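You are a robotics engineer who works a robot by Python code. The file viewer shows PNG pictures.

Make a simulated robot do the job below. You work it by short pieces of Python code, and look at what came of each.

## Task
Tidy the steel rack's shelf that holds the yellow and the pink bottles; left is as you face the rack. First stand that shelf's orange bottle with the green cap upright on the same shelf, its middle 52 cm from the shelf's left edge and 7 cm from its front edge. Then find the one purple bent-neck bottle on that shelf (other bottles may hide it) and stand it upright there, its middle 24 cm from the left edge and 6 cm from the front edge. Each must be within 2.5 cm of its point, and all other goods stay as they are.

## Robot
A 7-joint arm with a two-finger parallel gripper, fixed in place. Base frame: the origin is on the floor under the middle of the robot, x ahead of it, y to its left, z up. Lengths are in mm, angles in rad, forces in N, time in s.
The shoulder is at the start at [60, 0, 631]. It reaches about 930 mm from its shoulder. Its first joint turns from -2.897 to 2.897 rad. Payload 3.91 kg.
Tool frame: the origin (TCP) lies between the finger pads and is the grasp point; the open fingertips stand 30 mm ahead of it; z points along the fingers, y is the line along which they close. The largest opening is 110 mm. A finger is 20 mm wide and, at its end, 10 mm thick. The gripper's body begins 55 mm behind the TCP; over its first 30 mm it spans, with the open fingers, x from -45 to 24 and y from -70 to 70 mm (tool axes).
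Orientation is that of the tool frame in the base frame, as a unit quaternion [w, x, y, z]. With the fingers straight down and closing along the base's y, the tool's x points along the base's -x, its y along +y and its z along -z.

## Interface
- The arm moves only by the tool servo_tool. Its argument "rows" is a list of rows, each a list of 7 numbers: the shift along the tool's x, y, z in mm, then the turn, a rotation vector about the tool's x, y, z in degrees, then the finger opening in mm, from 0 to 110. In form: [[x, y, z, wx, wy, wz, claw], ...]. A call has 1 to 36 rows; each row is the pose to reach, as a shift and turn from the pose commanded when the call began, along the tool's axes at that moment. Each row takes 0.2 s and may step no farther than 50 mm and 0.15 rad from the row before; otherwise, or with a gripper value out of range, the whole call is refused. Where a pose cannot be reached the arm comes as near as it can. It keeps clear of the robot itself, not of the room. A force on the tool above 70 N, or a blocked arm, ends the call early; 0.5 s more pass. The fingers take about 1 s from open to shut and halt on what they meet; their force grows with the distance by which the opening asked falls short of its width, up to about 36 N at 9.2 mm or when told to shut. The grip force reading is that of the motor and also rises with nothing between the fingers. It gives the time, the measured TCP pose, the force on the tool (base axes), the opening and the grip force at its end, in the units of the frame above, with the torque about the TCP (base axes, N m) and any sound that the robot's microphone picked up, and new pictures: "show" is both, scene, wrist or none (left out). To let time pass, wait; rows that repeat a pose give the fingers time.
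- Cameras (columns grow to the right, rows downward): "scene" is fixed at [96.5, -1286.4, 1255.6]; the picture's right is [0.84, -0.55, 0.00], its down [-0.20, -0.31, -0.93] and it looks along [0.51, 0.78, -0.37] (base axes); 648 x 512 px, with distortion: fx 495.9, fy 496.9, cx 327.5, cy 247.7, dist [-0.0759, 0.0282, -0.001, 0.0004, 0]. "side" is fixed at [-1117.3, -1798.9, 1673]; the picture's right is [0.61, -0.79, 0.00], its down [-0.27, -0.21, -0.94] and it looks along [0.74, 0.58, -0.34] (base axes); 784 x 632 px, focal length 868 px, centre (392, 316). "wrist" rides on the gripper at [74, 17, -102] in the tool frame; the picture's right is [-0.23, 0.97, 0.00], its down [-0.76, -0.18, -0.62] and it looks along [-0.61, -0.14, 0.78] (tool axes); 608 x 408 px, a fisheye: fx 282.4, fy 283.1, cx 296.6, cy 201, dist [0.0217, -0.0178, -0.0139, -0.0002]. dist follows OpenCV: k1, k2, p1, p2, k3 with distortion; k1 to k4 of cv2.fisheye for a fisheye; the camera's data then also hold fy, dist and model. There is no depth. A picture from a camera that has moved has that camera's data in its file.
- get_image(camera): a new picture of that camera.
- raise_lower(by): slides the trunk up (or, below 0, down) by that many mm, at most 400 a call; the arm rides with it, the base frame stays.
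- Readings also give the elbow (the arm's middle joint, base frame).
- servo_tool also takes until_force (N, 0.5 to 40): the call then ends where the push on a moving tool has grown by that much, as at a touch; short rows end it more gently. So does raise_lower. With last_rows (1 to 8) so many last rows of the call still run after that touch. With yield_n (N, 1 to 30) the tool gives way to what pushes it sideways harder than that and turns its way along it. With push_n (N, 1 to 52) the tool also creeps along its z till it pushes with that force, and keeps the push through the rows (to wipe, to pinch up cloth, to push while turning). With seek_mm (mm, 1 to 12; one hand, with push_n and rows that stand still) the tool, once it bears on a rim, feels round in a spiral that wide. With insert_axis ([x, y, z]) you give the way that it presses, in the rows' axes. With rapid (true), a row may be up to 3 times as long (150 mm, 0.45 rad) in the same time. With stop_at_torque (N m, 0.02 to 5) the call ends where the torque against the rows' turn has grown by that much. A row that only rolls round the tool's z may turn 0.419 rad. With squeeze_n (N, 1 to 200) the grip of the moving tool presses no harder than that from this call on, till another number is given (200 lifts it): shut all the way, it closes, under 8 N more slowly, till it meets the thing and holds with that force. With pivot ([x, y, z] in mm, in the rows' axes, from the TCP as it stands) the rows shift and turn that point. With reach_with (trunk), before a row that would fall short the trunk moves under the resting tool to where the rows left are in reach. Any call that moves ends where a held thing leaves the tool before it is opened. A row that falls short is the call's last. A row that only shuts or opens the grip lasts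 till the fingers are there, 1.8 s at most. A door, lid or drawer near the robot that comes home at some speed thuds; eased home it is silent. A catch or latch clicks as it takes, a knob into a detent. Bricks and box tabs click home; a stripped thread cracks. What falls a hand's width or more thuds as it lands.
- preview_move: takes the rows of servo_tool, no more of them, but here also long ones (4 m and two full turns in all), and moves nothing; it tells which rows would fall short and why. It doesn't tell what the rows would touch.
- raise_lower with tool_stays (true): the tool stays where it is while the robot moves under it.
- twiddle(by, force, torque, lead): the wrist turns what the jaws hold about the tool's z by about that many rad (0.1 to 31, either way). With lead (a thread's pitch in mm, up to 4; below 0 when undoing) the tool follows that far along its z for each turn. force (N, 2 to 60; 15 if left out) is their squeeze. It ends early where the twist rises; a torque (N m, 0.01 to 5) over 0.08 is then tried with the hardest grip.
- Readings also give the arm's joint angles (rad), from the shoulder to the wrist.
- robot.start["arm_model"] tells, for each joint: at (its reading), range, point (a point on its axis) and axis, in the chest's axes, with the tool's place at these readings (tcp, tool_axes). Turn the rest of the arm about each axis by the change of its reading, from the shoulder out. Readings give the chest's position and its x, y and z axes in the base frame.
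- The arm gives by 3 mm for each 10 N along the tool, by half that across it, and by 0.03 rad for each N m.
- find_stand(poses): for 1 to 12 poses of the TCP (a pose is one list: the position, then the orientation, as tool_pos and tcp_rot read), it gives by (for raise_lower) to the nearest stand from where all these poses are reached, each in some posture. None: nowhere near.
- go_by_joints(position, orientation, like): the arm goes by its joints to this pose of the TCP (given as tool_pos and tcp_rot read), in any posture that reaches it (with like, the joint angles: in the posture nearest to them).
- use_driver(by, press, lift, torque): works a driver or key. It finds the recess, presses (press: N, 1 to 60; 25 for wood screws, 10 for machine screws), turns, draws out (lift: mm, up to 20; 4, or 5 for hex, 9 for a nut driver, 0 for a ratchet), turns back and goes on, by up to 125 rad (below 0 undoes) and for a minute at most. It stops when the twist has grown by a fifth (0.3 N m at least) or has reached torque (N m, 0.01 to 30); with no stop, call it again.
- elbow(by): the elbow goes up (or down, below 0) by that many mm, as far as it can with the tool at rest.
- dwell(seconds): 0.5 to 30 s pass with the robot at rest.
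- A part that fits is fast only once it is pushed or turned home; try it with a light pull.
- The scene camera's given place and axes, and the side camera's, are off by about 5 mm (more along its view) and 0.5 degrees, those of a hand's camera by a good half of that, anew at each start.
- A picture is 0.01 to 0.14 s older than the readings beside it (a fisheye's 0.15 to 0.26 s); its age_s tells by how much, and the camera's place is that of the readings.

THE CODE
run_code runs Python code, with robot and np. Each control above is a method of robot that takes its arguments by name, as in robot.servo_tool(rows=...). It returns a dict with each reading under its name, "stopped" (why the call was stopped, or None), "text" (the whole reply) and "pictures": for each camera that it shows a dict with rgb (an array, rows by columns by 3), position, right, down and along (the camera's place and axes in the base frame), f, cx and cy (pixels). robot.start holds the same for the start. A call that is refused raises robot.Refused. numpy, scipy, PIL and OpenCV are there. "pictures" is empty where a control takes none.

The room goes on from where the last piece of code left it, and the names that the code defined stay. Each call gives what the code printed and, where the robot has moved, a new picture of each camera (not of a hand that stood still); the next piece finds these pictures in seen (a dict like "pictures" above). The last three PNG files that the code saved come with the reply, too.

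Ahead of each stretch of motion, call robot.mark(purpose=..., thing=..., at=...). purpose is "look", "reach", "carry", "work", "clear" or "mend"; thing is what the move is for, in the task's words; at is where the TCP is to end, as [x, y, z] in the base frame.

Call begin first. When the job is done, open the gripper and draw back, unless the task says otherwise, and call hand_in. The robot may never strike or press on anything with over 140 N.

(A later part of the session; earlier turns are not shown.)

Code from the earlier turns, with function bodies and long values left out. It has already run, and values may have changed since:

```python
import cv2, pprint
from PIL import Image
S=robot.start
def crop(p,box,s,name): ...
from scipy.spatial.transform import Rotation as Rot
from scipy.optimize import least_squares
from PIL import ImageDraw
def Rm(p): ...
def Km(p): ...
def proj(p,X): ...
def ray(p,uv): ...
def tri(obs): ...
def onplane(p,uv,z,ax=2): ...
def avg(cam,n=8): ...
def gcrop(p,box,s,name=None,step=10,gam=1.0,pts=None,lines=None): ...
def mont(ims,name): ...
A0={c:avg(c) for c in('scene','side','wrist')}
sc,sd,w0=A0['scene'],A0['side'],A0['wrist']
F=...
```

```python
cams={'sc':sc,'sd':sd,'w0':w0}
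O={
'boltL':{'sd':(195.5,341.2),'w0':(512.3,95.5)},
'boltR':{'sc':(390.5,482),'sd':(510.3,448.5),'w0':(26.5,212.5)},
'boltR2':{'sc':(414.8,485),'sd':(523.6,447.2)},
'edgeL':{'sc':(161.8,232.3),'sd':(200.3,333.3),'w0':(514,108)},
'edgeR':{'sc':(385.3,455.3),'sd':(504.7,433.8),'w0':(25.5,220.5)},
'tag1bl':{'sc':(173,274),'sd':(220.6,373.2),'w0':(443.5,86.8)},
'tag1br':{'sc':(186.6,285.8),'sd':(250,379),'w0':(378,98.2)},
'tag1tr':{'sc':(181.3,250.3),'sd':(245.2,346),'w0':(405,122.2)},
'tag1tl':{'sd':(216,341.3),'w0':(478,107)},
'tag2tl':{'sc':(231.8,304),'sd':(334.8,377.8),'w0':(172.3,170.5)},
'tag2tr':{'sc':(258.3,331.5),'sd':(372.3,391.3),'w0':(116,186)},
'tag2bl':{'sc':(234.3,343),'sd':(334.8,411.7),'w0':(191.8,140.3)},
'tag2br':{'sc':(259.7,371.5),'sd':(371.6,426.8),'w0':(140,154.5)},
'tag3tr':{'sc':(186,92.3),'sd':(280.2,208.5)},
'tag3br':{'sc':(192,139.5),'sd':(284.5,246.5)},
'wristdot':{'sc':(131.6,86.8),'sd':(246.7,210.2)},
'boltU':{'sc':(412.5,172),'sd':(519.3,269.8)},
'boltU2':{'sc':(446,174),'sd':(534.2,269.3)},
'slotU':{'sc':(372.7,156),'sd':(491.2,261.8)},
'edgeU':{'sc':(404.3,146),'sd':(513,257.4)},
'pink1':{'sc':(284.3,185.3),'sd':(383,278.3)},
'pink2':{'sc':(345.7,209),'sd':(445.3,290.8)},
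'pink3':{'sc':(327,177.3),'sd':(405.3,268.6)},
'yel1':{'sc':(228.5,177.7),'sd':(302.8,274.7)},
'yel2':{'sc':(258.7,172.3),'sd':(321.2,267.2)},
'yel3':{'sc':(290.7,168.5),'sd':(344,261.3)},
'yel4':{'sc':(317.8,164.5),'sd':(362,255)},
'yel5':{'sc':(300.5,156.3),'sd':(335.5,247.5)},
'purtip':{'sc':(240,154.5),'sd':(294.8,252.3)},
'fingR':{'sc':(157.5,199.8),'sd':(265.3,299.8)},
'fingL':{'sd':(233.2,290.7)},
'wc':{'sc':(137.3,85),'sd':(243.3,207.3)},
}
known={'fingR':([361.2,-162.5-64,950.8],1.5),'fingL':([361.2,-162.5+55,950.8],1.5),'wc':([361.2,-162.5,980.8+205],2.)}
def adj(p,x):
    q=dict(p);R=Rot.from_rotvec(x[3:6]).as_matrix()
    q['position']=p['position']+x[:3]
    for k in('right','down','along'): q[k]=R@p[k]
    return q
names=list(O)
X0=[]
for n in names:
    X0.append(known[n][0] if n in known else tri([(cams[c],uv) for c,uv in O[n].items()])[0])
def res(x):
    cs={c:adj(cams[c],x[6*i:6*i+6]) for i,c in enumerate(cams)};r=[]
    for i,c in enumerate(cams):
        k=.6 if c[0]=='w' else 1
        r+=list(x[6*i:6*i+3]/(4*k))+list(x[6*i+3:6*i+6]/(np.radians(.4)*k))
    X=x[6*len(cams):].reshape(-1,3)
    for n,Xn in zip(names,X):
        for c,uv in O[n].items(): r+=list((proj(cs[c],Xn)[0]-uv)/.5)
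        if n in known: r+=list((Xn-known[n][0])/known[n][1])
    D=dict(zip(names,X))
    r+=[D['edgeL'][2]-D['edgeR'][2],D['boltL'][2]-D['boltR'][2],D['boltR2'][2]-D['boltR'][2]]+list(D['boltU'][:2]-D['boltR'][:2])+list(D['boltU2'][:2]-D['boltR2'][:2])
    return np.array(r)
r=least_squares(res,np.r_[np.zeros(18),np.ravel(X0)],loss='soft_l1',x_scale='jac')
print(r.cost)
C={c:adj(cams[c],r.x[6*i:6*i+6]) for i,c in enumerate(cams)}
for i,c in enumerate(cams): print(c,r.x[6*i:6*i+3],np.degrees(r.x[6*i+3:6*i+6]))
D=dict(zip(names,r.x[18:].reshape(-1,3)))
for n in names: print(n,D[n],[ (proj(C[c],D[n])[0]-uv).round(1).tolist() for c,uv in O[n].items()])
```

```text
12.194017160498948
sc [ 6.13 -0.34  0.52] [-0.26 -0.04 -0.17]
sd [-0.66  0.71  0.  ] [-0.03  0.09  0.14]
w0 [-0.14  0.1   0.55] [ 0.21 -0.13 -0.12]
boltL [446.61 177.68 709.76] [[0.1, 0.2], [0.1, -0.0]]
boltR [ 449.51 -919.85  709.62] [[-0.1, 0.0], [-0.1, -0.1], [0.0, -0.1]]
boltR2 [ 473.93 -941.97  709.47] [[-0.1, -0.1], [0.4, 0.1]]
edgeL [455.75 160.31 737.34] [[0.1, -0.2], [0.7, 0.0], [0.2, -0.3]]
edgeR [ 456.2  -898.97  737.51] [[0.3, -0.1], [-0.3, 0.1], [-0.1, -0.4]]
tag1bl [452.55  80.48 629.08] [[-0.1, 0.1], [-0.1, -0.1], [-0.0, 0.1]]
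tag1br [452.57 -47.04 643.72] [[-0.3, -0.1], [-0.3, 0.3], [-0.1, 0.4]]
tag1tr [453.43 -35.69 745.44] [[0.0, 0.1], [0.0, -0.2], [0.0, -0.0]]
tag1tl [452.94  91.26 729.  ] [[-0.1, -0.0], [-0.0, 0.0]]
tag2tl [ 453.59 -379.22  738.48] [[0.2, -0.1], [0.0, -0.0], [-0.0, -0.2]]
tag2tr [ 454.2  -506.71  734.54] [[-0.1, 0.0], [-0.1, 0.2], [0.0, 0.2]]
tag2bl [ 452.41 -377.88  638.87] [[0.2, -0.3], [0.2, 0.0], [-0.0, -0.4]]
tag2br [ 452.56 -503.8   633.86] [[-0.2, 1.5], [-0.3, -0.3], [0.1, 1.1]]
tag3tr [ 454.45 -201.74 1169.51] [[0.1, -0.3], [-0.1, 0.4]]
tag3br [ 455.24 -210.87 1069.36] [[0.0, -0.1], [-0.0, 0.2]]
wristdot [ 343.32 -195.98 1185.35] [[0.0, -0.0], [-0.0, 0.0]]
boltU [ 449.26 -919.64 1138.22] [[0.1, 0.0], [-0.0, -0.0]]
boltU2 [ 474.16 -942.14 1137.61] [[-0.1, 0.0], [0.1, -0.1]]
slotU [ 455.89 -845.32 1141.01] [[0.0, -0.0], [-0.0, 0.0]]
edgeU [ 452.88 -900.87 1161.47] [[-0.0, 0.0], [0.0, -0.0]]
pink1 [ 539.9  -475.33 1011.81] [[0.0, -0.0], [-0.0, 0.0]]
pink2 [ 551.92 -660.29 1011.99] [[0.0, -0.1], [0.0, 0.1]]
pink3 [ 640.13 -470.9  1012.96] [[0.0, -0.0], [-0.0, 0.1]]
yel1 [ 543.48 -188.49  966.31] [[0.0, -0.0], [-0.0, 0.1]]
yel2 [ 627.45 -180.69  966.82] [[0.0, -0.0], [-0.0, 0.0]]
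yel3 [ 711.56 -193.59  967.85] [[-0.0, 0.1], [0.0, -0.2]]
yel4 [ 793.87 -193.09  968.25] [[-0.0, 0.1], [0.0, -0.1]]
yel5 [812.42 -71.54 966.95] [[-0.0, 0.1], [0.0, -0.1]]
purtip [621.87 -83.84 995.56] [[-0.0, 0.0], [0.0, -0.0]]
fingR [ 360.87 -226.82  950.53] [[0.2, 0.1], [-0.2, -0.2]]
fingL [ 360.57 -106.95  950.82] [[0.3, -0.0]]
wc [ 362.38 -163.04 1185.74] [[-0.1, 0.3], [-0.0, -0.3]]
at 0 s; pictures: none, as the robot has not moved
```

```python
sc,sd,w0=C['sc'],C['sd'],C['w0']; wfix=r.x[12:18].copy(); scfix=r.x[:6].copy(); sdfix=r.x[6:12].copy()
ZS=738
for p,uvs in((w0,[(523,150),(527,128),(518,175)]),(sd,[(201,328),(225,319)]),(sc,[(170,226.5),(181,224.5),(206,219.5),(427,459.5),(444,451.5)])):
    print([onplane(p,uv,ZS).round(0).tolist() for uv in uvs])
print('cap',tri([(sc,(186.6,153)),(w0,(548.5,285))]))
print('label br',tri([(sc,(190,228.5)),(sd,(242.3,325.5)),(w0,(456,157.5))]))
print('label tr',tri([(sc,(186.3,181)),(sd,(241.3,280))]))
print('label bl',tri([(sd,(226.8,321)),(w0,(489.5,150.5))]))
print('label tl',tri([(sd,(222.5,276.5)),(w0,(550.5,216))]))
# top-down rectified views
def rect(p,z,xr=(430,760),yr=(-600,230),s=1.6):
    xs=np.arange(xr[1],xr[0],-1/s);ys=np.arange(yr[1],yr[0],-1/s)
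    Y,X=np.meshgrid(ys,xs);uv=proj(p,np.c_[X.ravel(),Y.ravel(),np.full(X.size,z)]).astype(np.float32)
    a=cv2.remap(p['rgb'],uv[:,0].reshape(X.shape),uv[:,1].reshape(X.shape),cv2.INTER_CUBIC)
    im=Image.fromarray((255*(a/255.)**.7).astype(np.uint8));d=ImageDraw.Draw(im)
    for x in range((xr[0]//50+1)*50,xr[1],50):
        d.text((0,(xr[1]-x)*s),str(x),fill=(255,255,0))
        for y in range((yr[0]//50+1)*50,yr[1],50):
            u,v=(yr[1]-y)*s,(xr[1]-x)*s; d.line([u-3,v,u+3,v],fill=(0,255,255));d.line([u,v-3,u,v+3],fill=(0,255,255));d.text((u,0),str(y),fill=(255,255,0))
    return im
rect(w0,ZS).save('a.png');rect(sd,ZS).save('b.png');rect(sc,ZS).save('c.png')
```

```text
[[538.0, 197.0, 738.0], [495.0, 198.0, 738.0], [591.0, 199.0, 738.0]]
[[485.0, 194.0, 738.0], [584.0, 197.0, 738.0]]
[[491.0, 195.0, 738.0], [526.0, 194.0, 738.0], [611.0, 198.0, 738.0], [498.0, -937.0, 738.0], [528.0, -940.0, 738.0]]
cap (array([523.32,  54.64, 987.48]), array([-0.03,  0.12,  0.03,  0.04]))
label br (array([502.16,  28.59, 778.45]), array([-0.38,  0.36, -0.56,  0.15, -0.12,  0.49]))
label tr (array([504.6 ,  21.  , 919.54]), array([ 0.03, -0.26, -0.01,  0.28]))
label bl (array([495.84,  83.35, 782.81]), array([ 0.64, -0.08,  0.22, -0.24]))
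label tl (array([506.29, 100.88, 915.71]), array([ 0.66, -0.1 ,  0.21, -0.19]))
at 0 s; pictures: a.png, b.png, c.png
```

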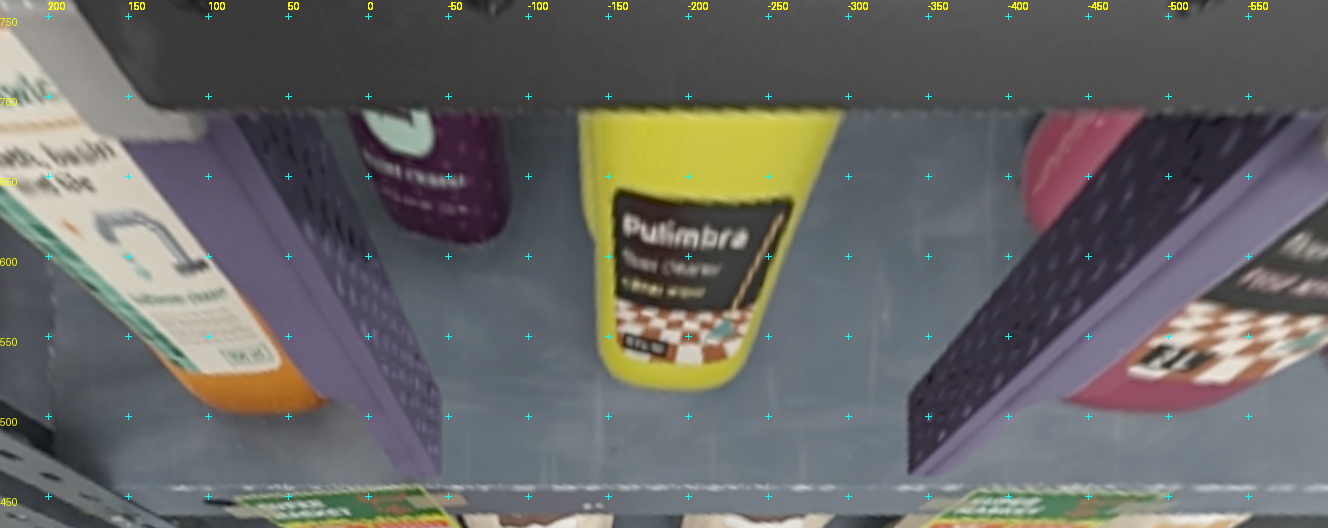

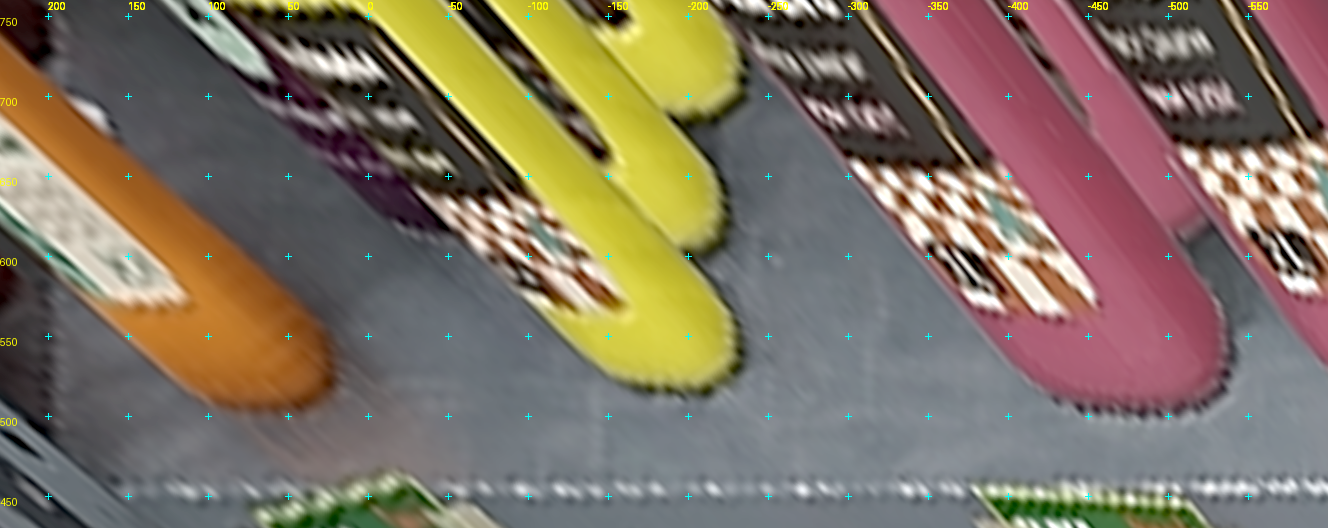

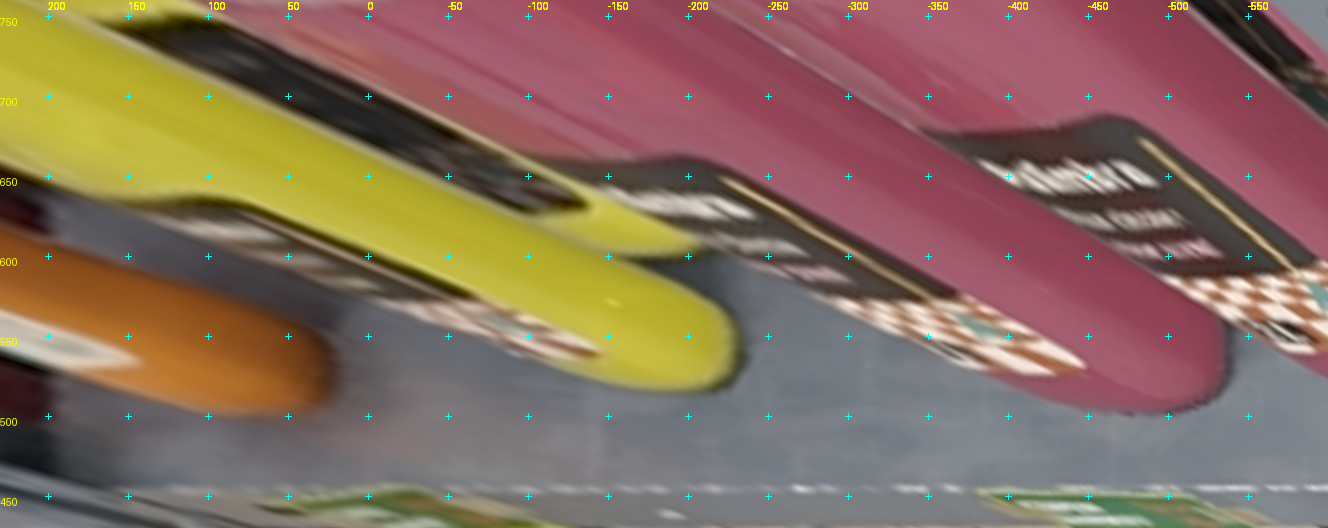

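```python
print('tag3 bl',onplane(sc,(174.5,138),454,0),'upper lip',onplane(sc,(300,150),454,0))
def sup(c,a,b,yaw,z,n=2.8):
    t=np.linspace(0,2*np.pi,73);u=b*np.sign(np.cos(t))*abs(np.cos(t))**(2/n);v=a*np.sign(np.sin(t))*abs(np.sin(t))**(2/n)
    y=np.radians(yaw);return np.c_[c[0]+u*np.cos(y)-v*np.sin(y),c[1]+u*np.sin(y)+v*np.cos(y),np.full(73,z)]
L=[sup((524,56),a,b,0,z) for z,a,b in((750,43,27),(800,40,25),(870,43,26),(940,45,27))]
mont([gcrop(sc,(165,135,220,250),7,gam=.7,lines=L),gcrop(sd,(212,240,267,350),7,gam=.7,lines=L),gcrop(w0,(430,120,590,330),4,gam=.7,step=20,lines=L)],'a.png')
def Rtool(pitch,yaw=0):
    # pitch: degrees below level; camera on the under side
    return Rot.from_euler('z',yaw,degrees=True)*Rot.from_euler('y',90+pitch,degrees=True)
def q2R(q): return Rot.from_quat([q[1],q[2],q[3],q[0]])
def R2q(R): q=R.as_quat();return [q[3],q[0],q[1],q[2]]
cmd={'p':np.array(S['tool_pos']),'R':q2R(S['tcp_rot']),'w':110.}
def torows(poses):
    return [[float(v) for v in (*cmd['R'].inv().apply(np.array(p,float)-cmd['p']),*np.degrees((cmd['R'].inv()*R).as_rotvec()),w)] for p,R,w in poses]
for pit in (10,20):
    R=Rtool(pit)
    W=[((435,56,895),R,110),((524,56,875),R,110),((524,56,900),R,110),((455,40,900),R,110),((455,-130,900),R,110),((455,-300,900),R,110),((525,-323,900),R,110),((525,-323,875),R,110),((435,-323,890),R,110),((435,-60,890),R,110),((530,-28,885),Rtool(pit,-10),110),((633,-46,875),Rtool(pit,-10),110),((515,-43,875),R,110),((420,-43,900),R,110)]
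    print(pit,robot.preview_move(rows=torows(W))['text'])
```

```text
tag3 bl [ 454.    -82.93 1054.73] upper lip [ 454.   -684.13 1121.84]
10 every row is in reach
20 every row is in reach
at 0 s; pictures: scene, wrist, side, a.png
```

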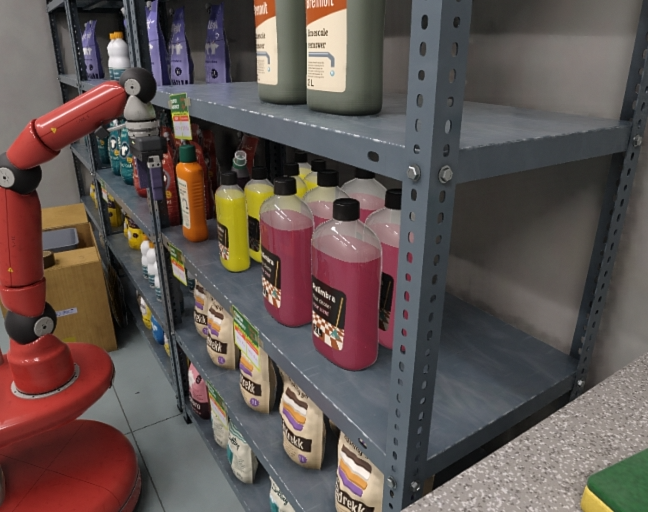

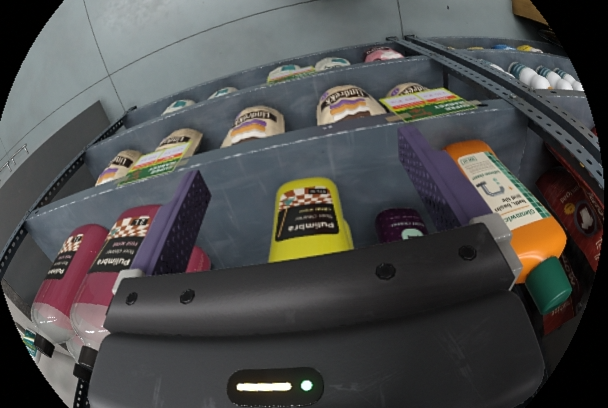

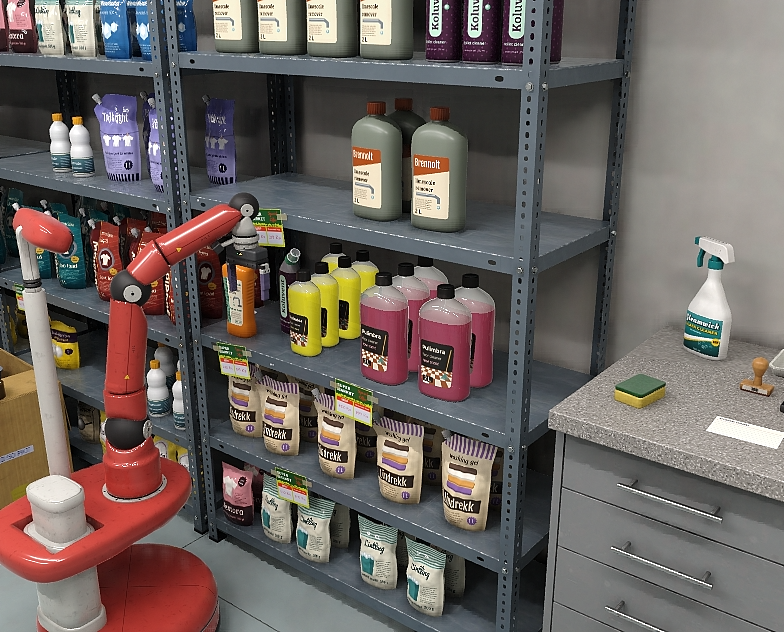

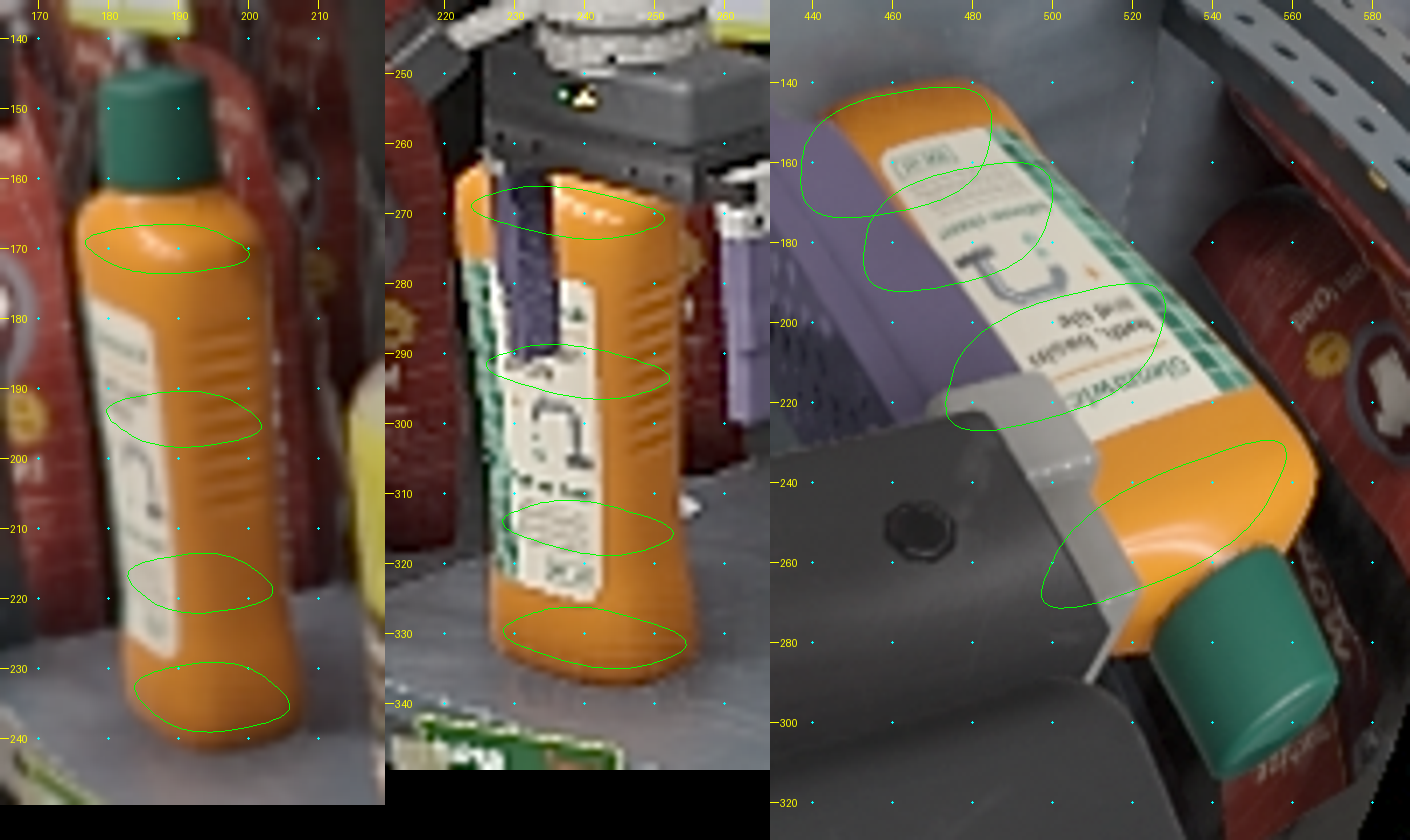

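```python
from scipy.spatial.transform import Slerp
from scipy.ndimage import gaussian_filter1d
def plan(W,v=35,om=.13,blend=0,ramp=3):
    # W: waypoints (p,R,w); rounded polyline, eased in and out
    W=[(cmd['p'],cmd['R'],cmd['w'])]+[(np.array(p,float),R,w) for p,R,w in W]
    seg=[max(np.linalg.norm(b[0]-a[0]),(a[1].inv()*b[1]).magnitude()/om*v,1e-3) for a,b in zip(W,W[1:])]
    s=np.r_[0,np.cumsum(seg)];u=np.linspace(0,s[-1],int(s[-1]*2)+2)
    Pp=np.array([np.interp(u,s,[w[0][i] for w in W]) for i in range(3)]).T
    rv=(cmd['R'].inv()*Slerp(s,Rot.concatenate([w[1] for w in W]))(u)).as_rotvec()
    ww=np.interp(u,s,[w[2] for w in W]);Q=np.c_[Pp,rv]
    if blend:
        k=len(u)-1;E=np.r_[2*Q[0]-Q[:0:-1],Q,2*Q[-1]-Q[-2::-1]];Q=gaussian_filter1d(E,blend*2,axis=0,mode='nearest')[k:2*k+1]
    n=int(np.ceil(s[-1]/v))
    while True:
        sp=np.array([min(1,(i+.7)/ramp,(n-i-.3)/ramp) for i in range(n)])
        if sp.sum()*v>=s[-1]:break
        n+=1
    t=np.cumsum(sp)/sp.sum()*s[-1]
    return [(np.array([np.interp(x,u,Q[:,i]) for i in range(3)]),cmd['R']*Rot.from_rotvec([np.interp(x,u,Q[:,i]) for i in range(3,6)]),float(np.interp(x,u,ww))) for x in t]
def run(poses,**kw):
    global last
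    last=robot.servo_tool(rows=torows(poses),**kw)
    if last['stopped']: cmd.update(p=np.array(last['tool_pos']),R=q2R(last['tcp_rot']),w=poses[-1][2])
    else: cmd.update(p=np.array(poses[-1][0],float),R=poses[-1][1],w=poses[-1][2])
    print(len(poses),'rows; stopped:',last['stopped']);print(last['text']);return last
R15=Rtool(15)
ps=plan([((435,56,888),R15,110)],v=40)
pv=robot.preview_move(rows=torows(ps))['text'];print(pv)
if pv.startswith('every row'):
    robot.mark(purpose='reach',thing='orange bottle with the green cap',at=[435,56,888])
    run(ps)
```

```text
every row is in reach
13 rows; stopped: None
time: 3.7
tool_pos: [434.1, 55.5, 888.0]
tcp_rot: [0.609, -0.001, 0.794, 0.002]
wrist_force: [0.3, -0.6, -1.3]
moment: [0.0, 0.0, 0.02]
width: 110.0
grasp_force: 0.0
joint angles: [0.079, -0.567, 0.218, 2.311, -0.658, 0.113, 0.798]
elbow: [-108.3, 20.2, 968.9]
joints allow a turn about the tool's z of: [2.967, -4.363]
trunk travel left (down, up): [-186.0, 4.0]
chest position: [-0.4, 0.1, 630.4]
chest axes: [[1.0, 0.0, 0.0004], [0.0, 1.0, -0.0013], [-0.0004, 0.0013, 1.0]]
at 4 s; pictures: scene, wrist, side
```

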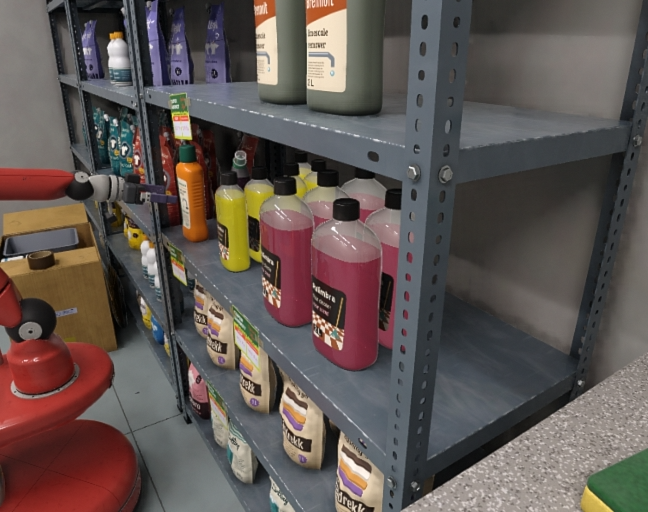

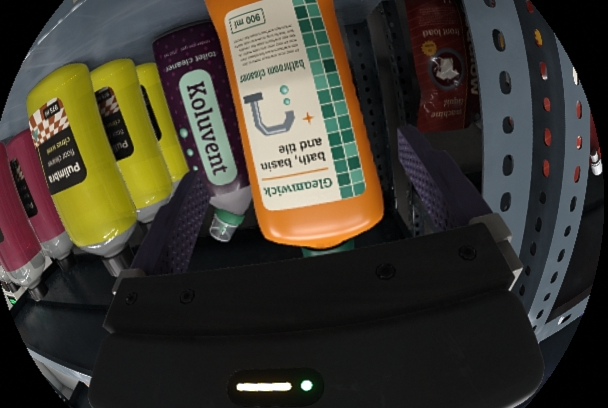

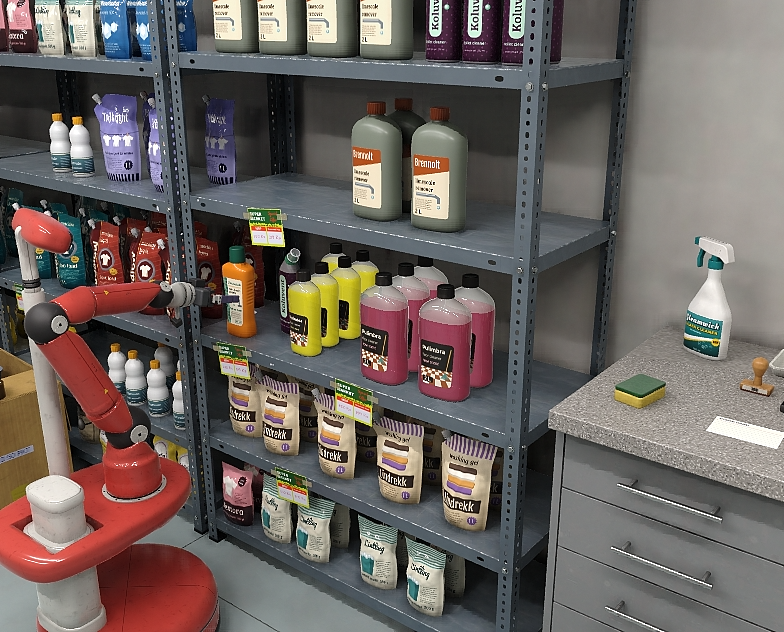

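```python
R0c=Rm(A0['wrist'])
wfix_c=np.r_[R0c@wfix[:3],R0c@wfix[3:]]
def fixw(p):
    Rc=Rm(p).T;return adj(p,np.r_[Rc@wfix_c[:3],Rc@wfix_c[3:]])
w1raw=avg('wrist',6);w1=fixw(w1raw);sd1=adj(avg('side',6),sdfix);sc1=adj(avg('scene',6),scfix)
def front(p,x,yr,zr,s=3,g=20,gam=.7):
    zs=np.arange(zr[1],zr[0],-1/s);ys=np.arange(yr[1],yr[0],-1/s)
    Y,Z=np.meshgrid(ys,zs);uv=proj(p,np.c_[np.full(Y.size,x),Y.ravel(),Z.ravel()]).astype(np.float32)
    a=cv2.remap(p['rgb'],uv[:,0].reshape(Y.shape),uv[:,1].reshape(Y.shape),cv2.INTER_CUBIC)
    im=Image.fromarray((255*(a/255.)**gam).astype(np.uint8));d=ImageDraw.Draw(im)
    for z in range((zr[0]//g+1)*g,zr[1],g):
        d.text((0,(zr[1]-z)*s),str(z),fill=(255,255,0))
        for y in range((yr[0]//g+1)*g,yr[1],g):
            u,v=(yr[1]-y)*s,(zr[1]-z)*s; d.line([u-3,v,u+3,v],fill=(0,255,255));d.line([u,v-3,u,v+3],fill=(0,255,255));d.text((u-6,0),str(y),fill=(255,255,0))
    return im
mont([front(w1,516,(-20,140),(730,1030),3.5),front(w1,630,(-160,30),(730,1030),3.5)],'a.png')
gcrop(w1,(130,0,410,270),4,'b.png',step=20,gam=.7)
gcrop(w0,(440,135,570,245),8,'c.png',gam=.8)
```

```text
at 4 s; pictures: a.png, b.png, c.png
```

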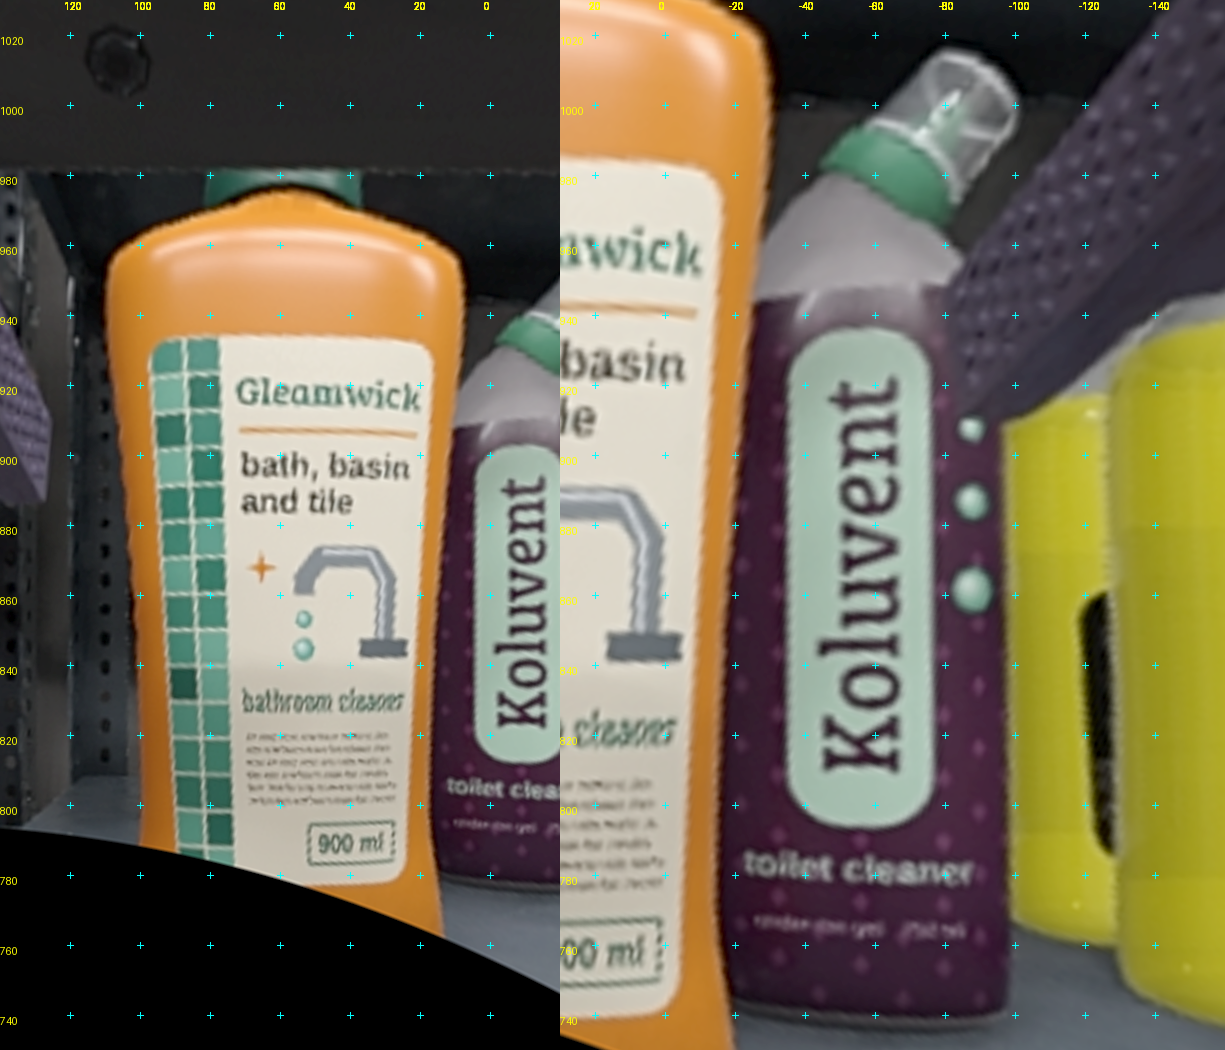

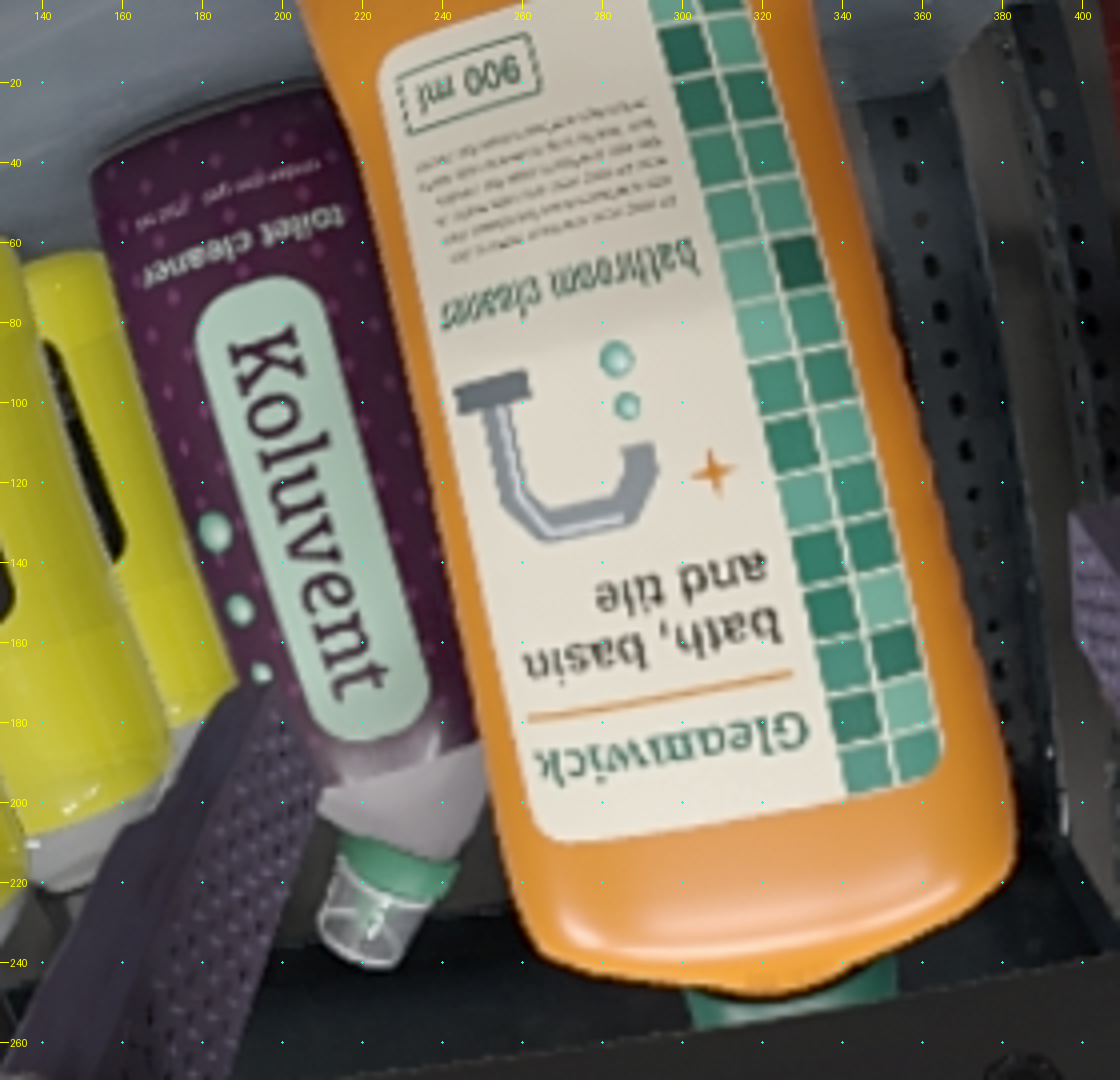

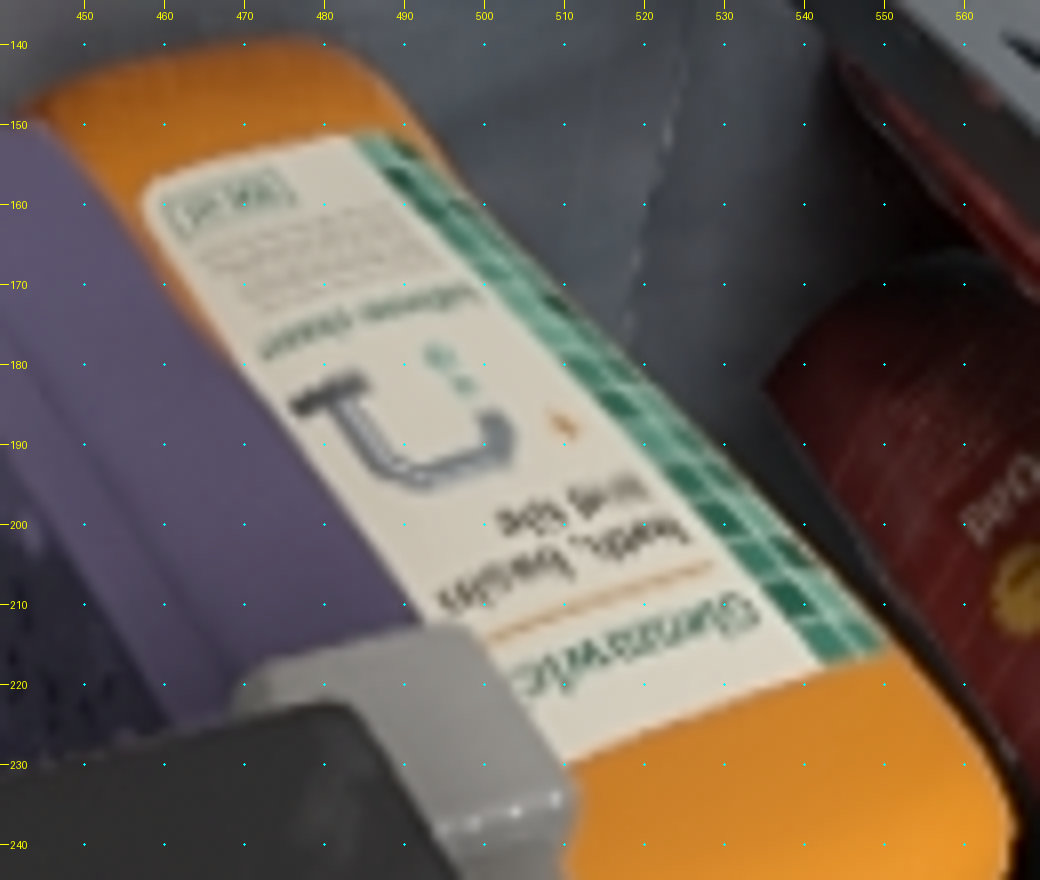

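```python
Rt=q2R(last['tcp_rot']);pt=np.array(last['tool_pos'])
tips=pt+Rt.apply([[10,55,30],[-10,55,30],[10,-55,30],[-10,-55,30]])
print(proj(w1raw,tips),proj(w1,tips))
for n,a,b in [('star',(510,187.5),(307.7,117.3)),('bub',(494.3,179),(283.6,89.2)),('lineL',(528.5,205.2),(327.5,168)),('lineR',(500.3,214.5),(261.5,179.2)),('tapbase',(476.3,185.7),(243.5,100)),('tile',(536.5,209.5),(342.8,179)),('box',(476.5,160),(265.5,22.8))]:
    print(n,*tri([(w0,a),(w1,b)]))
print('purtip',tri([(sc,(240,154.5)),(sd,(294.8,252.3)),(w1,(220.5,234))]))
mont([gcrop(w1,(165,150,235,220),8,gam=.5,pts=tips),gcrop(w1,(375,110,445,180),8,gam=.5,pts=tips)],'a.png')
```

```text
[[393.83 120.92]
 [395.62 153.9 ]
 [195.76 162.42]
 [209.25 190.15]] [[392.52 120.01]
 [394.46 152.87]
 [195.28 162.19]
 [208.83 189.79]]
star [496.76  65.75 865.15] [ 1.36  0.29 -0.58 -0.34]
bub [497.48  54.82 844.15] [ 1.67  0.51 -0.73 -0.42]
lineL [495.9   71.37 900.58] [ 1.76  0.21 -0.78 -0.48]
lineR [497.64  25.95 900.12] [-0.34 -0.1   0.19  0.1 ]
tapbase [501.69  26.98 844.52] [ 1.27  0.53 -0.64 -0.34]
tile [496.28  79.82 910.11] [ 2.86  0.22 -1.26 -0.8 ]
box [498.38  53.67 798.93] [ 1.73  0.78 -0.74 -0.46]
purtip (array([621.78, -81.78, 997.77]), array([-0.41, -0.94, -0.56, -0.88, -0.59, -0.79]))
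at 4 s; pictures: a.png
```

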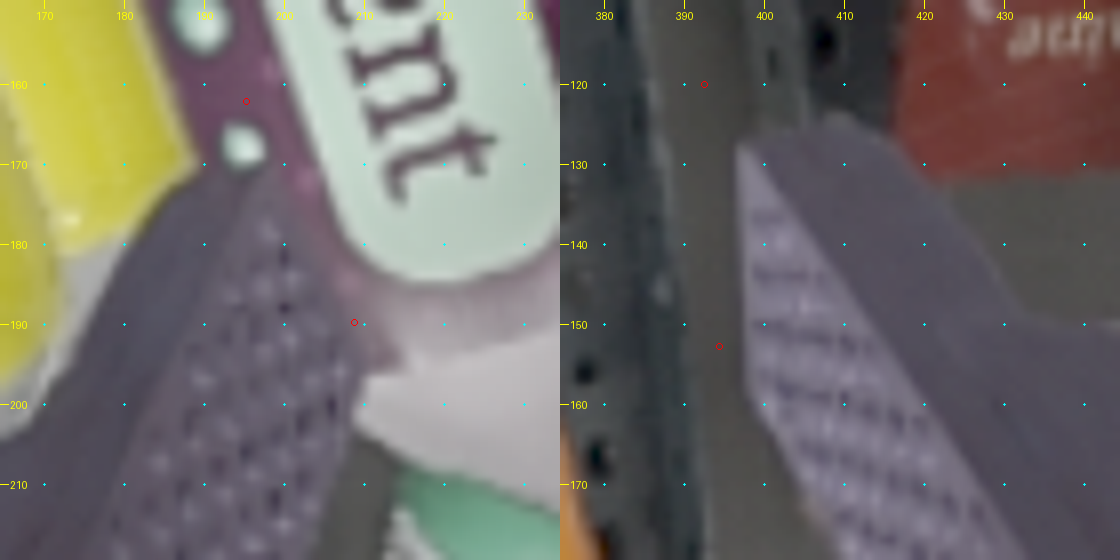

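```python
robot.mark(purpose='reach',thing='orange bottle with the green cap',at=[524,56.5,864])
ps=plan([((524,56.5,864),R15,110)],v=22,ramp=2)
ps+=[(ps[-1][0],R15,110),(ps[-1][0],R15,70)]
run(ps[:-2]);
if not last['stopped'] and np.linalg.norm(last['wrist_force'])<6:
    run(ps[-1:])
```

```text
6 rows; stopped: None
time: 5.9
tool_pos: [522.7, 55.9, 865.6]
tcp_rot: [0.608, 0.0, 0.794, 0.001]
wrist_force: [0.3, -0.3, -0.5]
moment: [-0.02, 0.0, 0.02]
width: 110.0
grasp_force: 0.1
joint angles: [0.539, -0.353, 0.567, 2.201, -0.611, -0.087, 0.792]
elbow: [-16.2, 67.3, 993.4]
joints allow a turn about the tool's z of: [4.189, 0.0]
trunk travel left (down, up): [-186.0, 4.0]
chest position: [0.0, 0.3, 630.4]
chest axes: [[1.0, 0.0, -0.0003], [0.0, 1.0, -0.0016], [0.0003, 0.0016, 1.0]]
1 rows; stopped: None
time: 6.7
tool_pos: [522.4, 56.3, 865.9]
tcp_rot: [0.608, -0.001, 0.794, 0.001]
wrist_force: [0.1, 0.4, 0.2]
mean force: [-0.13, 0.71, -0.05]
moment: [-0.04, 0.01, 0.05]
width: 92.3
grasp_force: 36.3
joint angles: [0.536, -0.353, 0.565, 2.201, -0.613, -0.084, 0.792]
elbow: [-12.9, 66.1, 993.3]
joints allow a turn about the tool's z of: [4.189, 0.0]
trunk travel left (down, up): [-186.0, 4.0]
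chest position: [0.1, 0.4, 630.4]
chest axes: [[1.0, 0.0001, -0.0004], [-0.0001, 1.0, -0.0018], [0.0004, 0.0018, 1.0]]
at 7 s; pictures: scene, wrist, side
```

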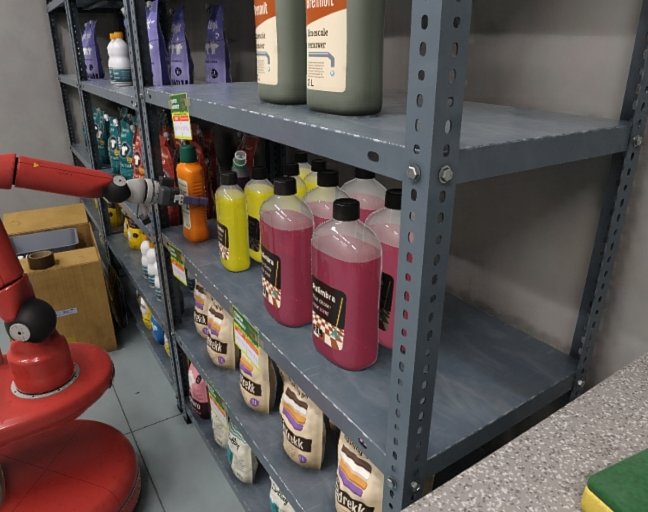

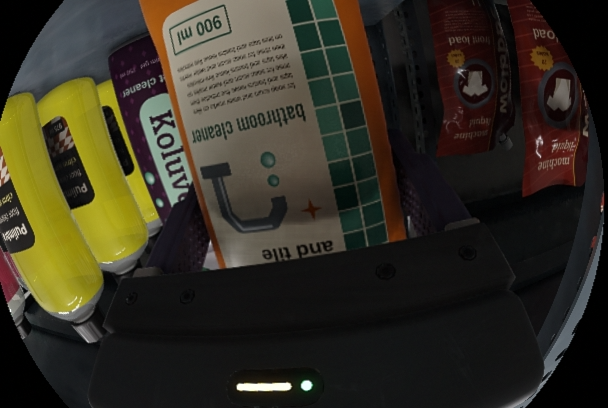

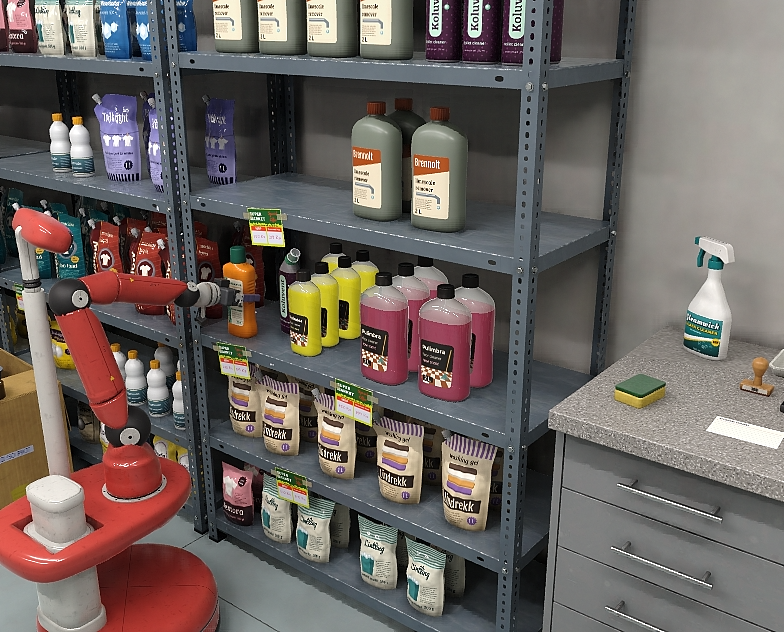

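```python
sd2=adj(avg('side',4),sdfix);sc2=adj(avg('scene',4),scfix);w2=fixw(avg('wrist',4));g_or=np.array(last['tool_pos'])
mont([gcrop(sc1,(160,135,220,250),6,gam=.7),gcrop(sc2,(160,135,220,250),6,gam=.7),gcrop(sd1,(207,235,267,350),6,gam=.7),gcrop(sd2,(207,235,267,350),6,gam=.7)],'a.png')
Wc=[((524,56.5,888),R15,70),((458,20,891),R15,70),((452,-100,891),R15,70),((452,-323,891),R15,70),((526,-323,884),R15,70)]
ps=plan(Wc,v=26,blend=12)
print(len(ps));print(np.array([p[0] for p in ps]))
print(robot.preview_move(rows=torows(ps))['text'])
```

```text
23
[[ 523.72   56.34  869.6 ]
 [ 521.24   54.98  881.25]
 [ 507.07   47.14  888.49]
 [ 485.17   35.01  889.76]
 [ 465.03   21.5   890.67]
 [ 457.23    0.27  890.99]
 [ 455.75  -24.91  891.  ]
 [ 454.49  -50.22  891.  ]
 [ 453.23  -75.53  891.  ]
 [ 452.22 -100.84  891.  ]
 [ 452.   -126.18  891.  ]
 [ 452.   -151.52  891.  ]
 [ 452.   -176.86  891.  ]
 [ 452.   -202.2   891.  ]
 [ 452.   -227.54  891.  ]
 [ 452.   -252.89  891.  ]
 [ 452.   -278.23  891.  ]
 [ 452.26 -303.3   890.97]
 [ 460.27 -320.6   890.22]
 [ 483.13 -322.98  888.06]
 [ 505.82 -323.    885.91]
 [ 520.11 -323.    884.56]
 [ 526.   -323.    884.  ]]
every row is in reach
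at 7 s; pictures: scene, wrist, side, a.png
```

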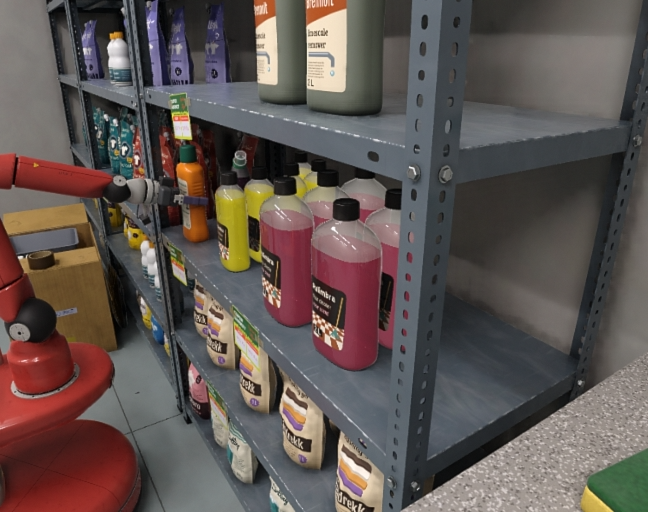

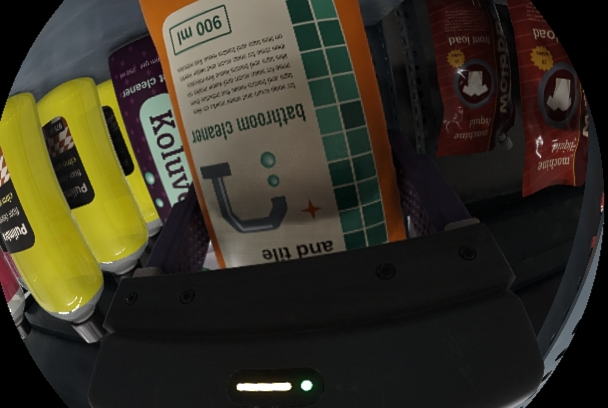

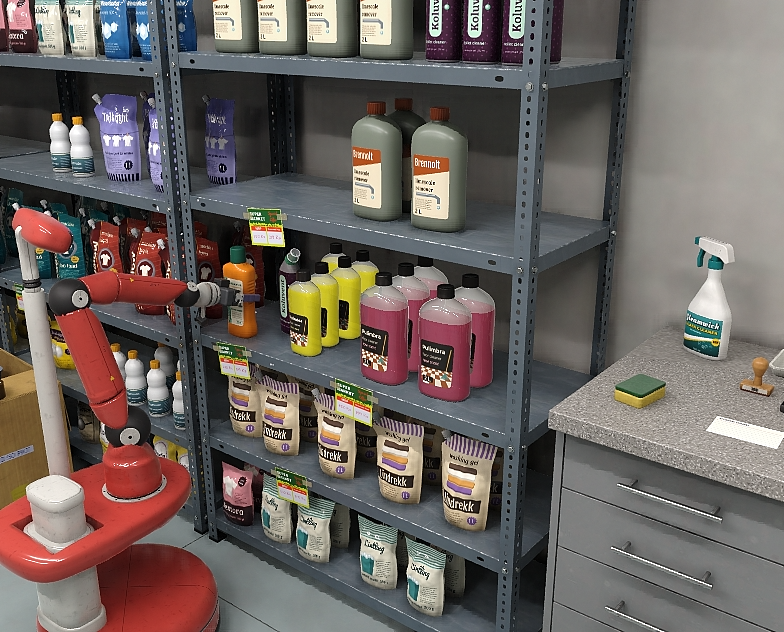

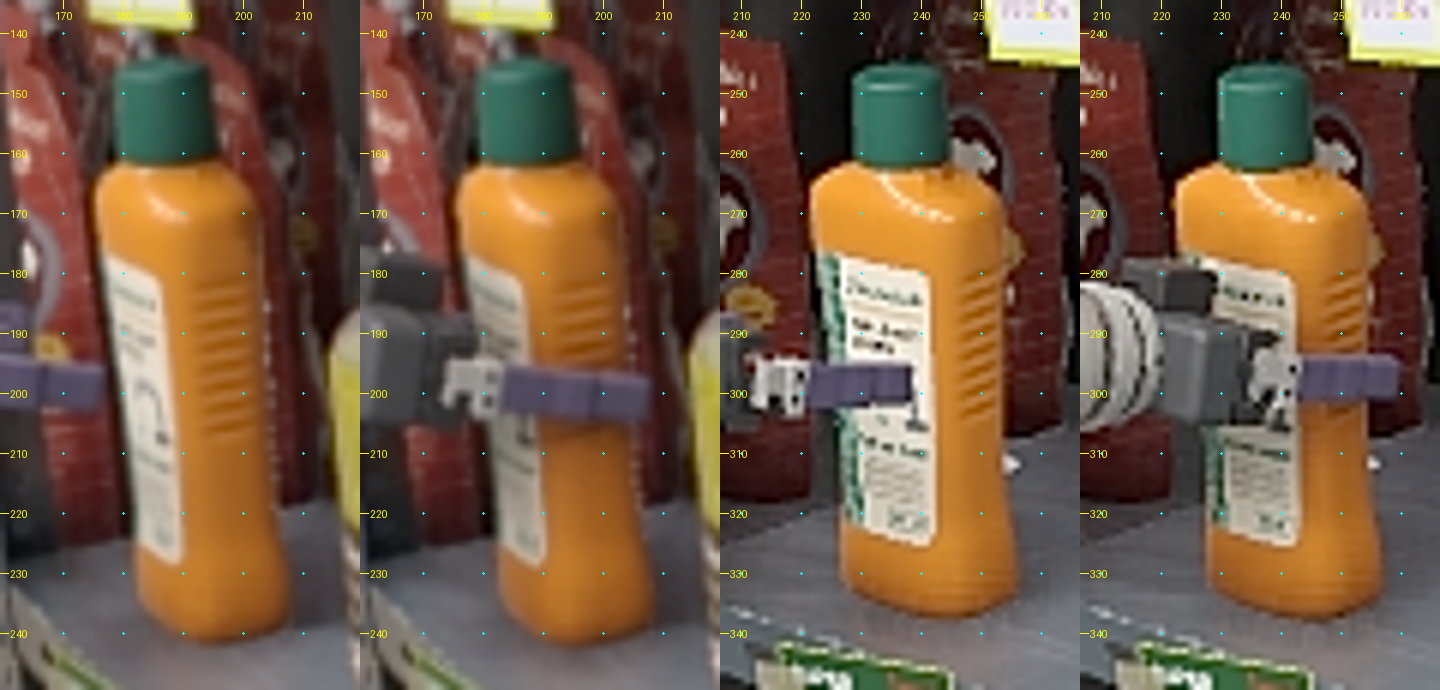

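```python
Wc=[((524,56.5,888),R15,70),((458,20,891),R15,70),((450,-100,891),R15,70),((450,-322,891),R15,70),((500,-322,887),R15,70),((526,-322,876),R15,70)]
ps=plan(Wc,v=25,blend=12)
robot.mark(purpose='carry',thing='orange bottle with the green cap',at=[526,-322,864])
run(ps)
```

```text
24 rows; stopped: None
time: 12.5
tool_pos: [526.1, -322.7, 876.6]
tcp_rot: [0.607, 0.001, 0.795, 0.001]
wrist_force: [0.4, -0.1, -9.5]
moment: [-0.02, 0.05, 0.0]
width: 92.3
grasp_force: 36.5
joint angles: [-1.21, -0.953, -1.237, 1.775, -0.892, 0.408, 0.0]
elbow: [-12.3, -292.2, 855.3]
joints allow a turn about the tool's z of: [4.712, -3.142]
trunk travel left (down, up): [-186.0, 4.0]
chest position: [1.3, -2.1, 631.2]
chest axes: [[1.0, 0.0, -0.0013], [0.0, 1.0, 0.0021], [0.0013, -0.0021, 1.0]]
at 13 s; pictures: scene, wrist, side
```

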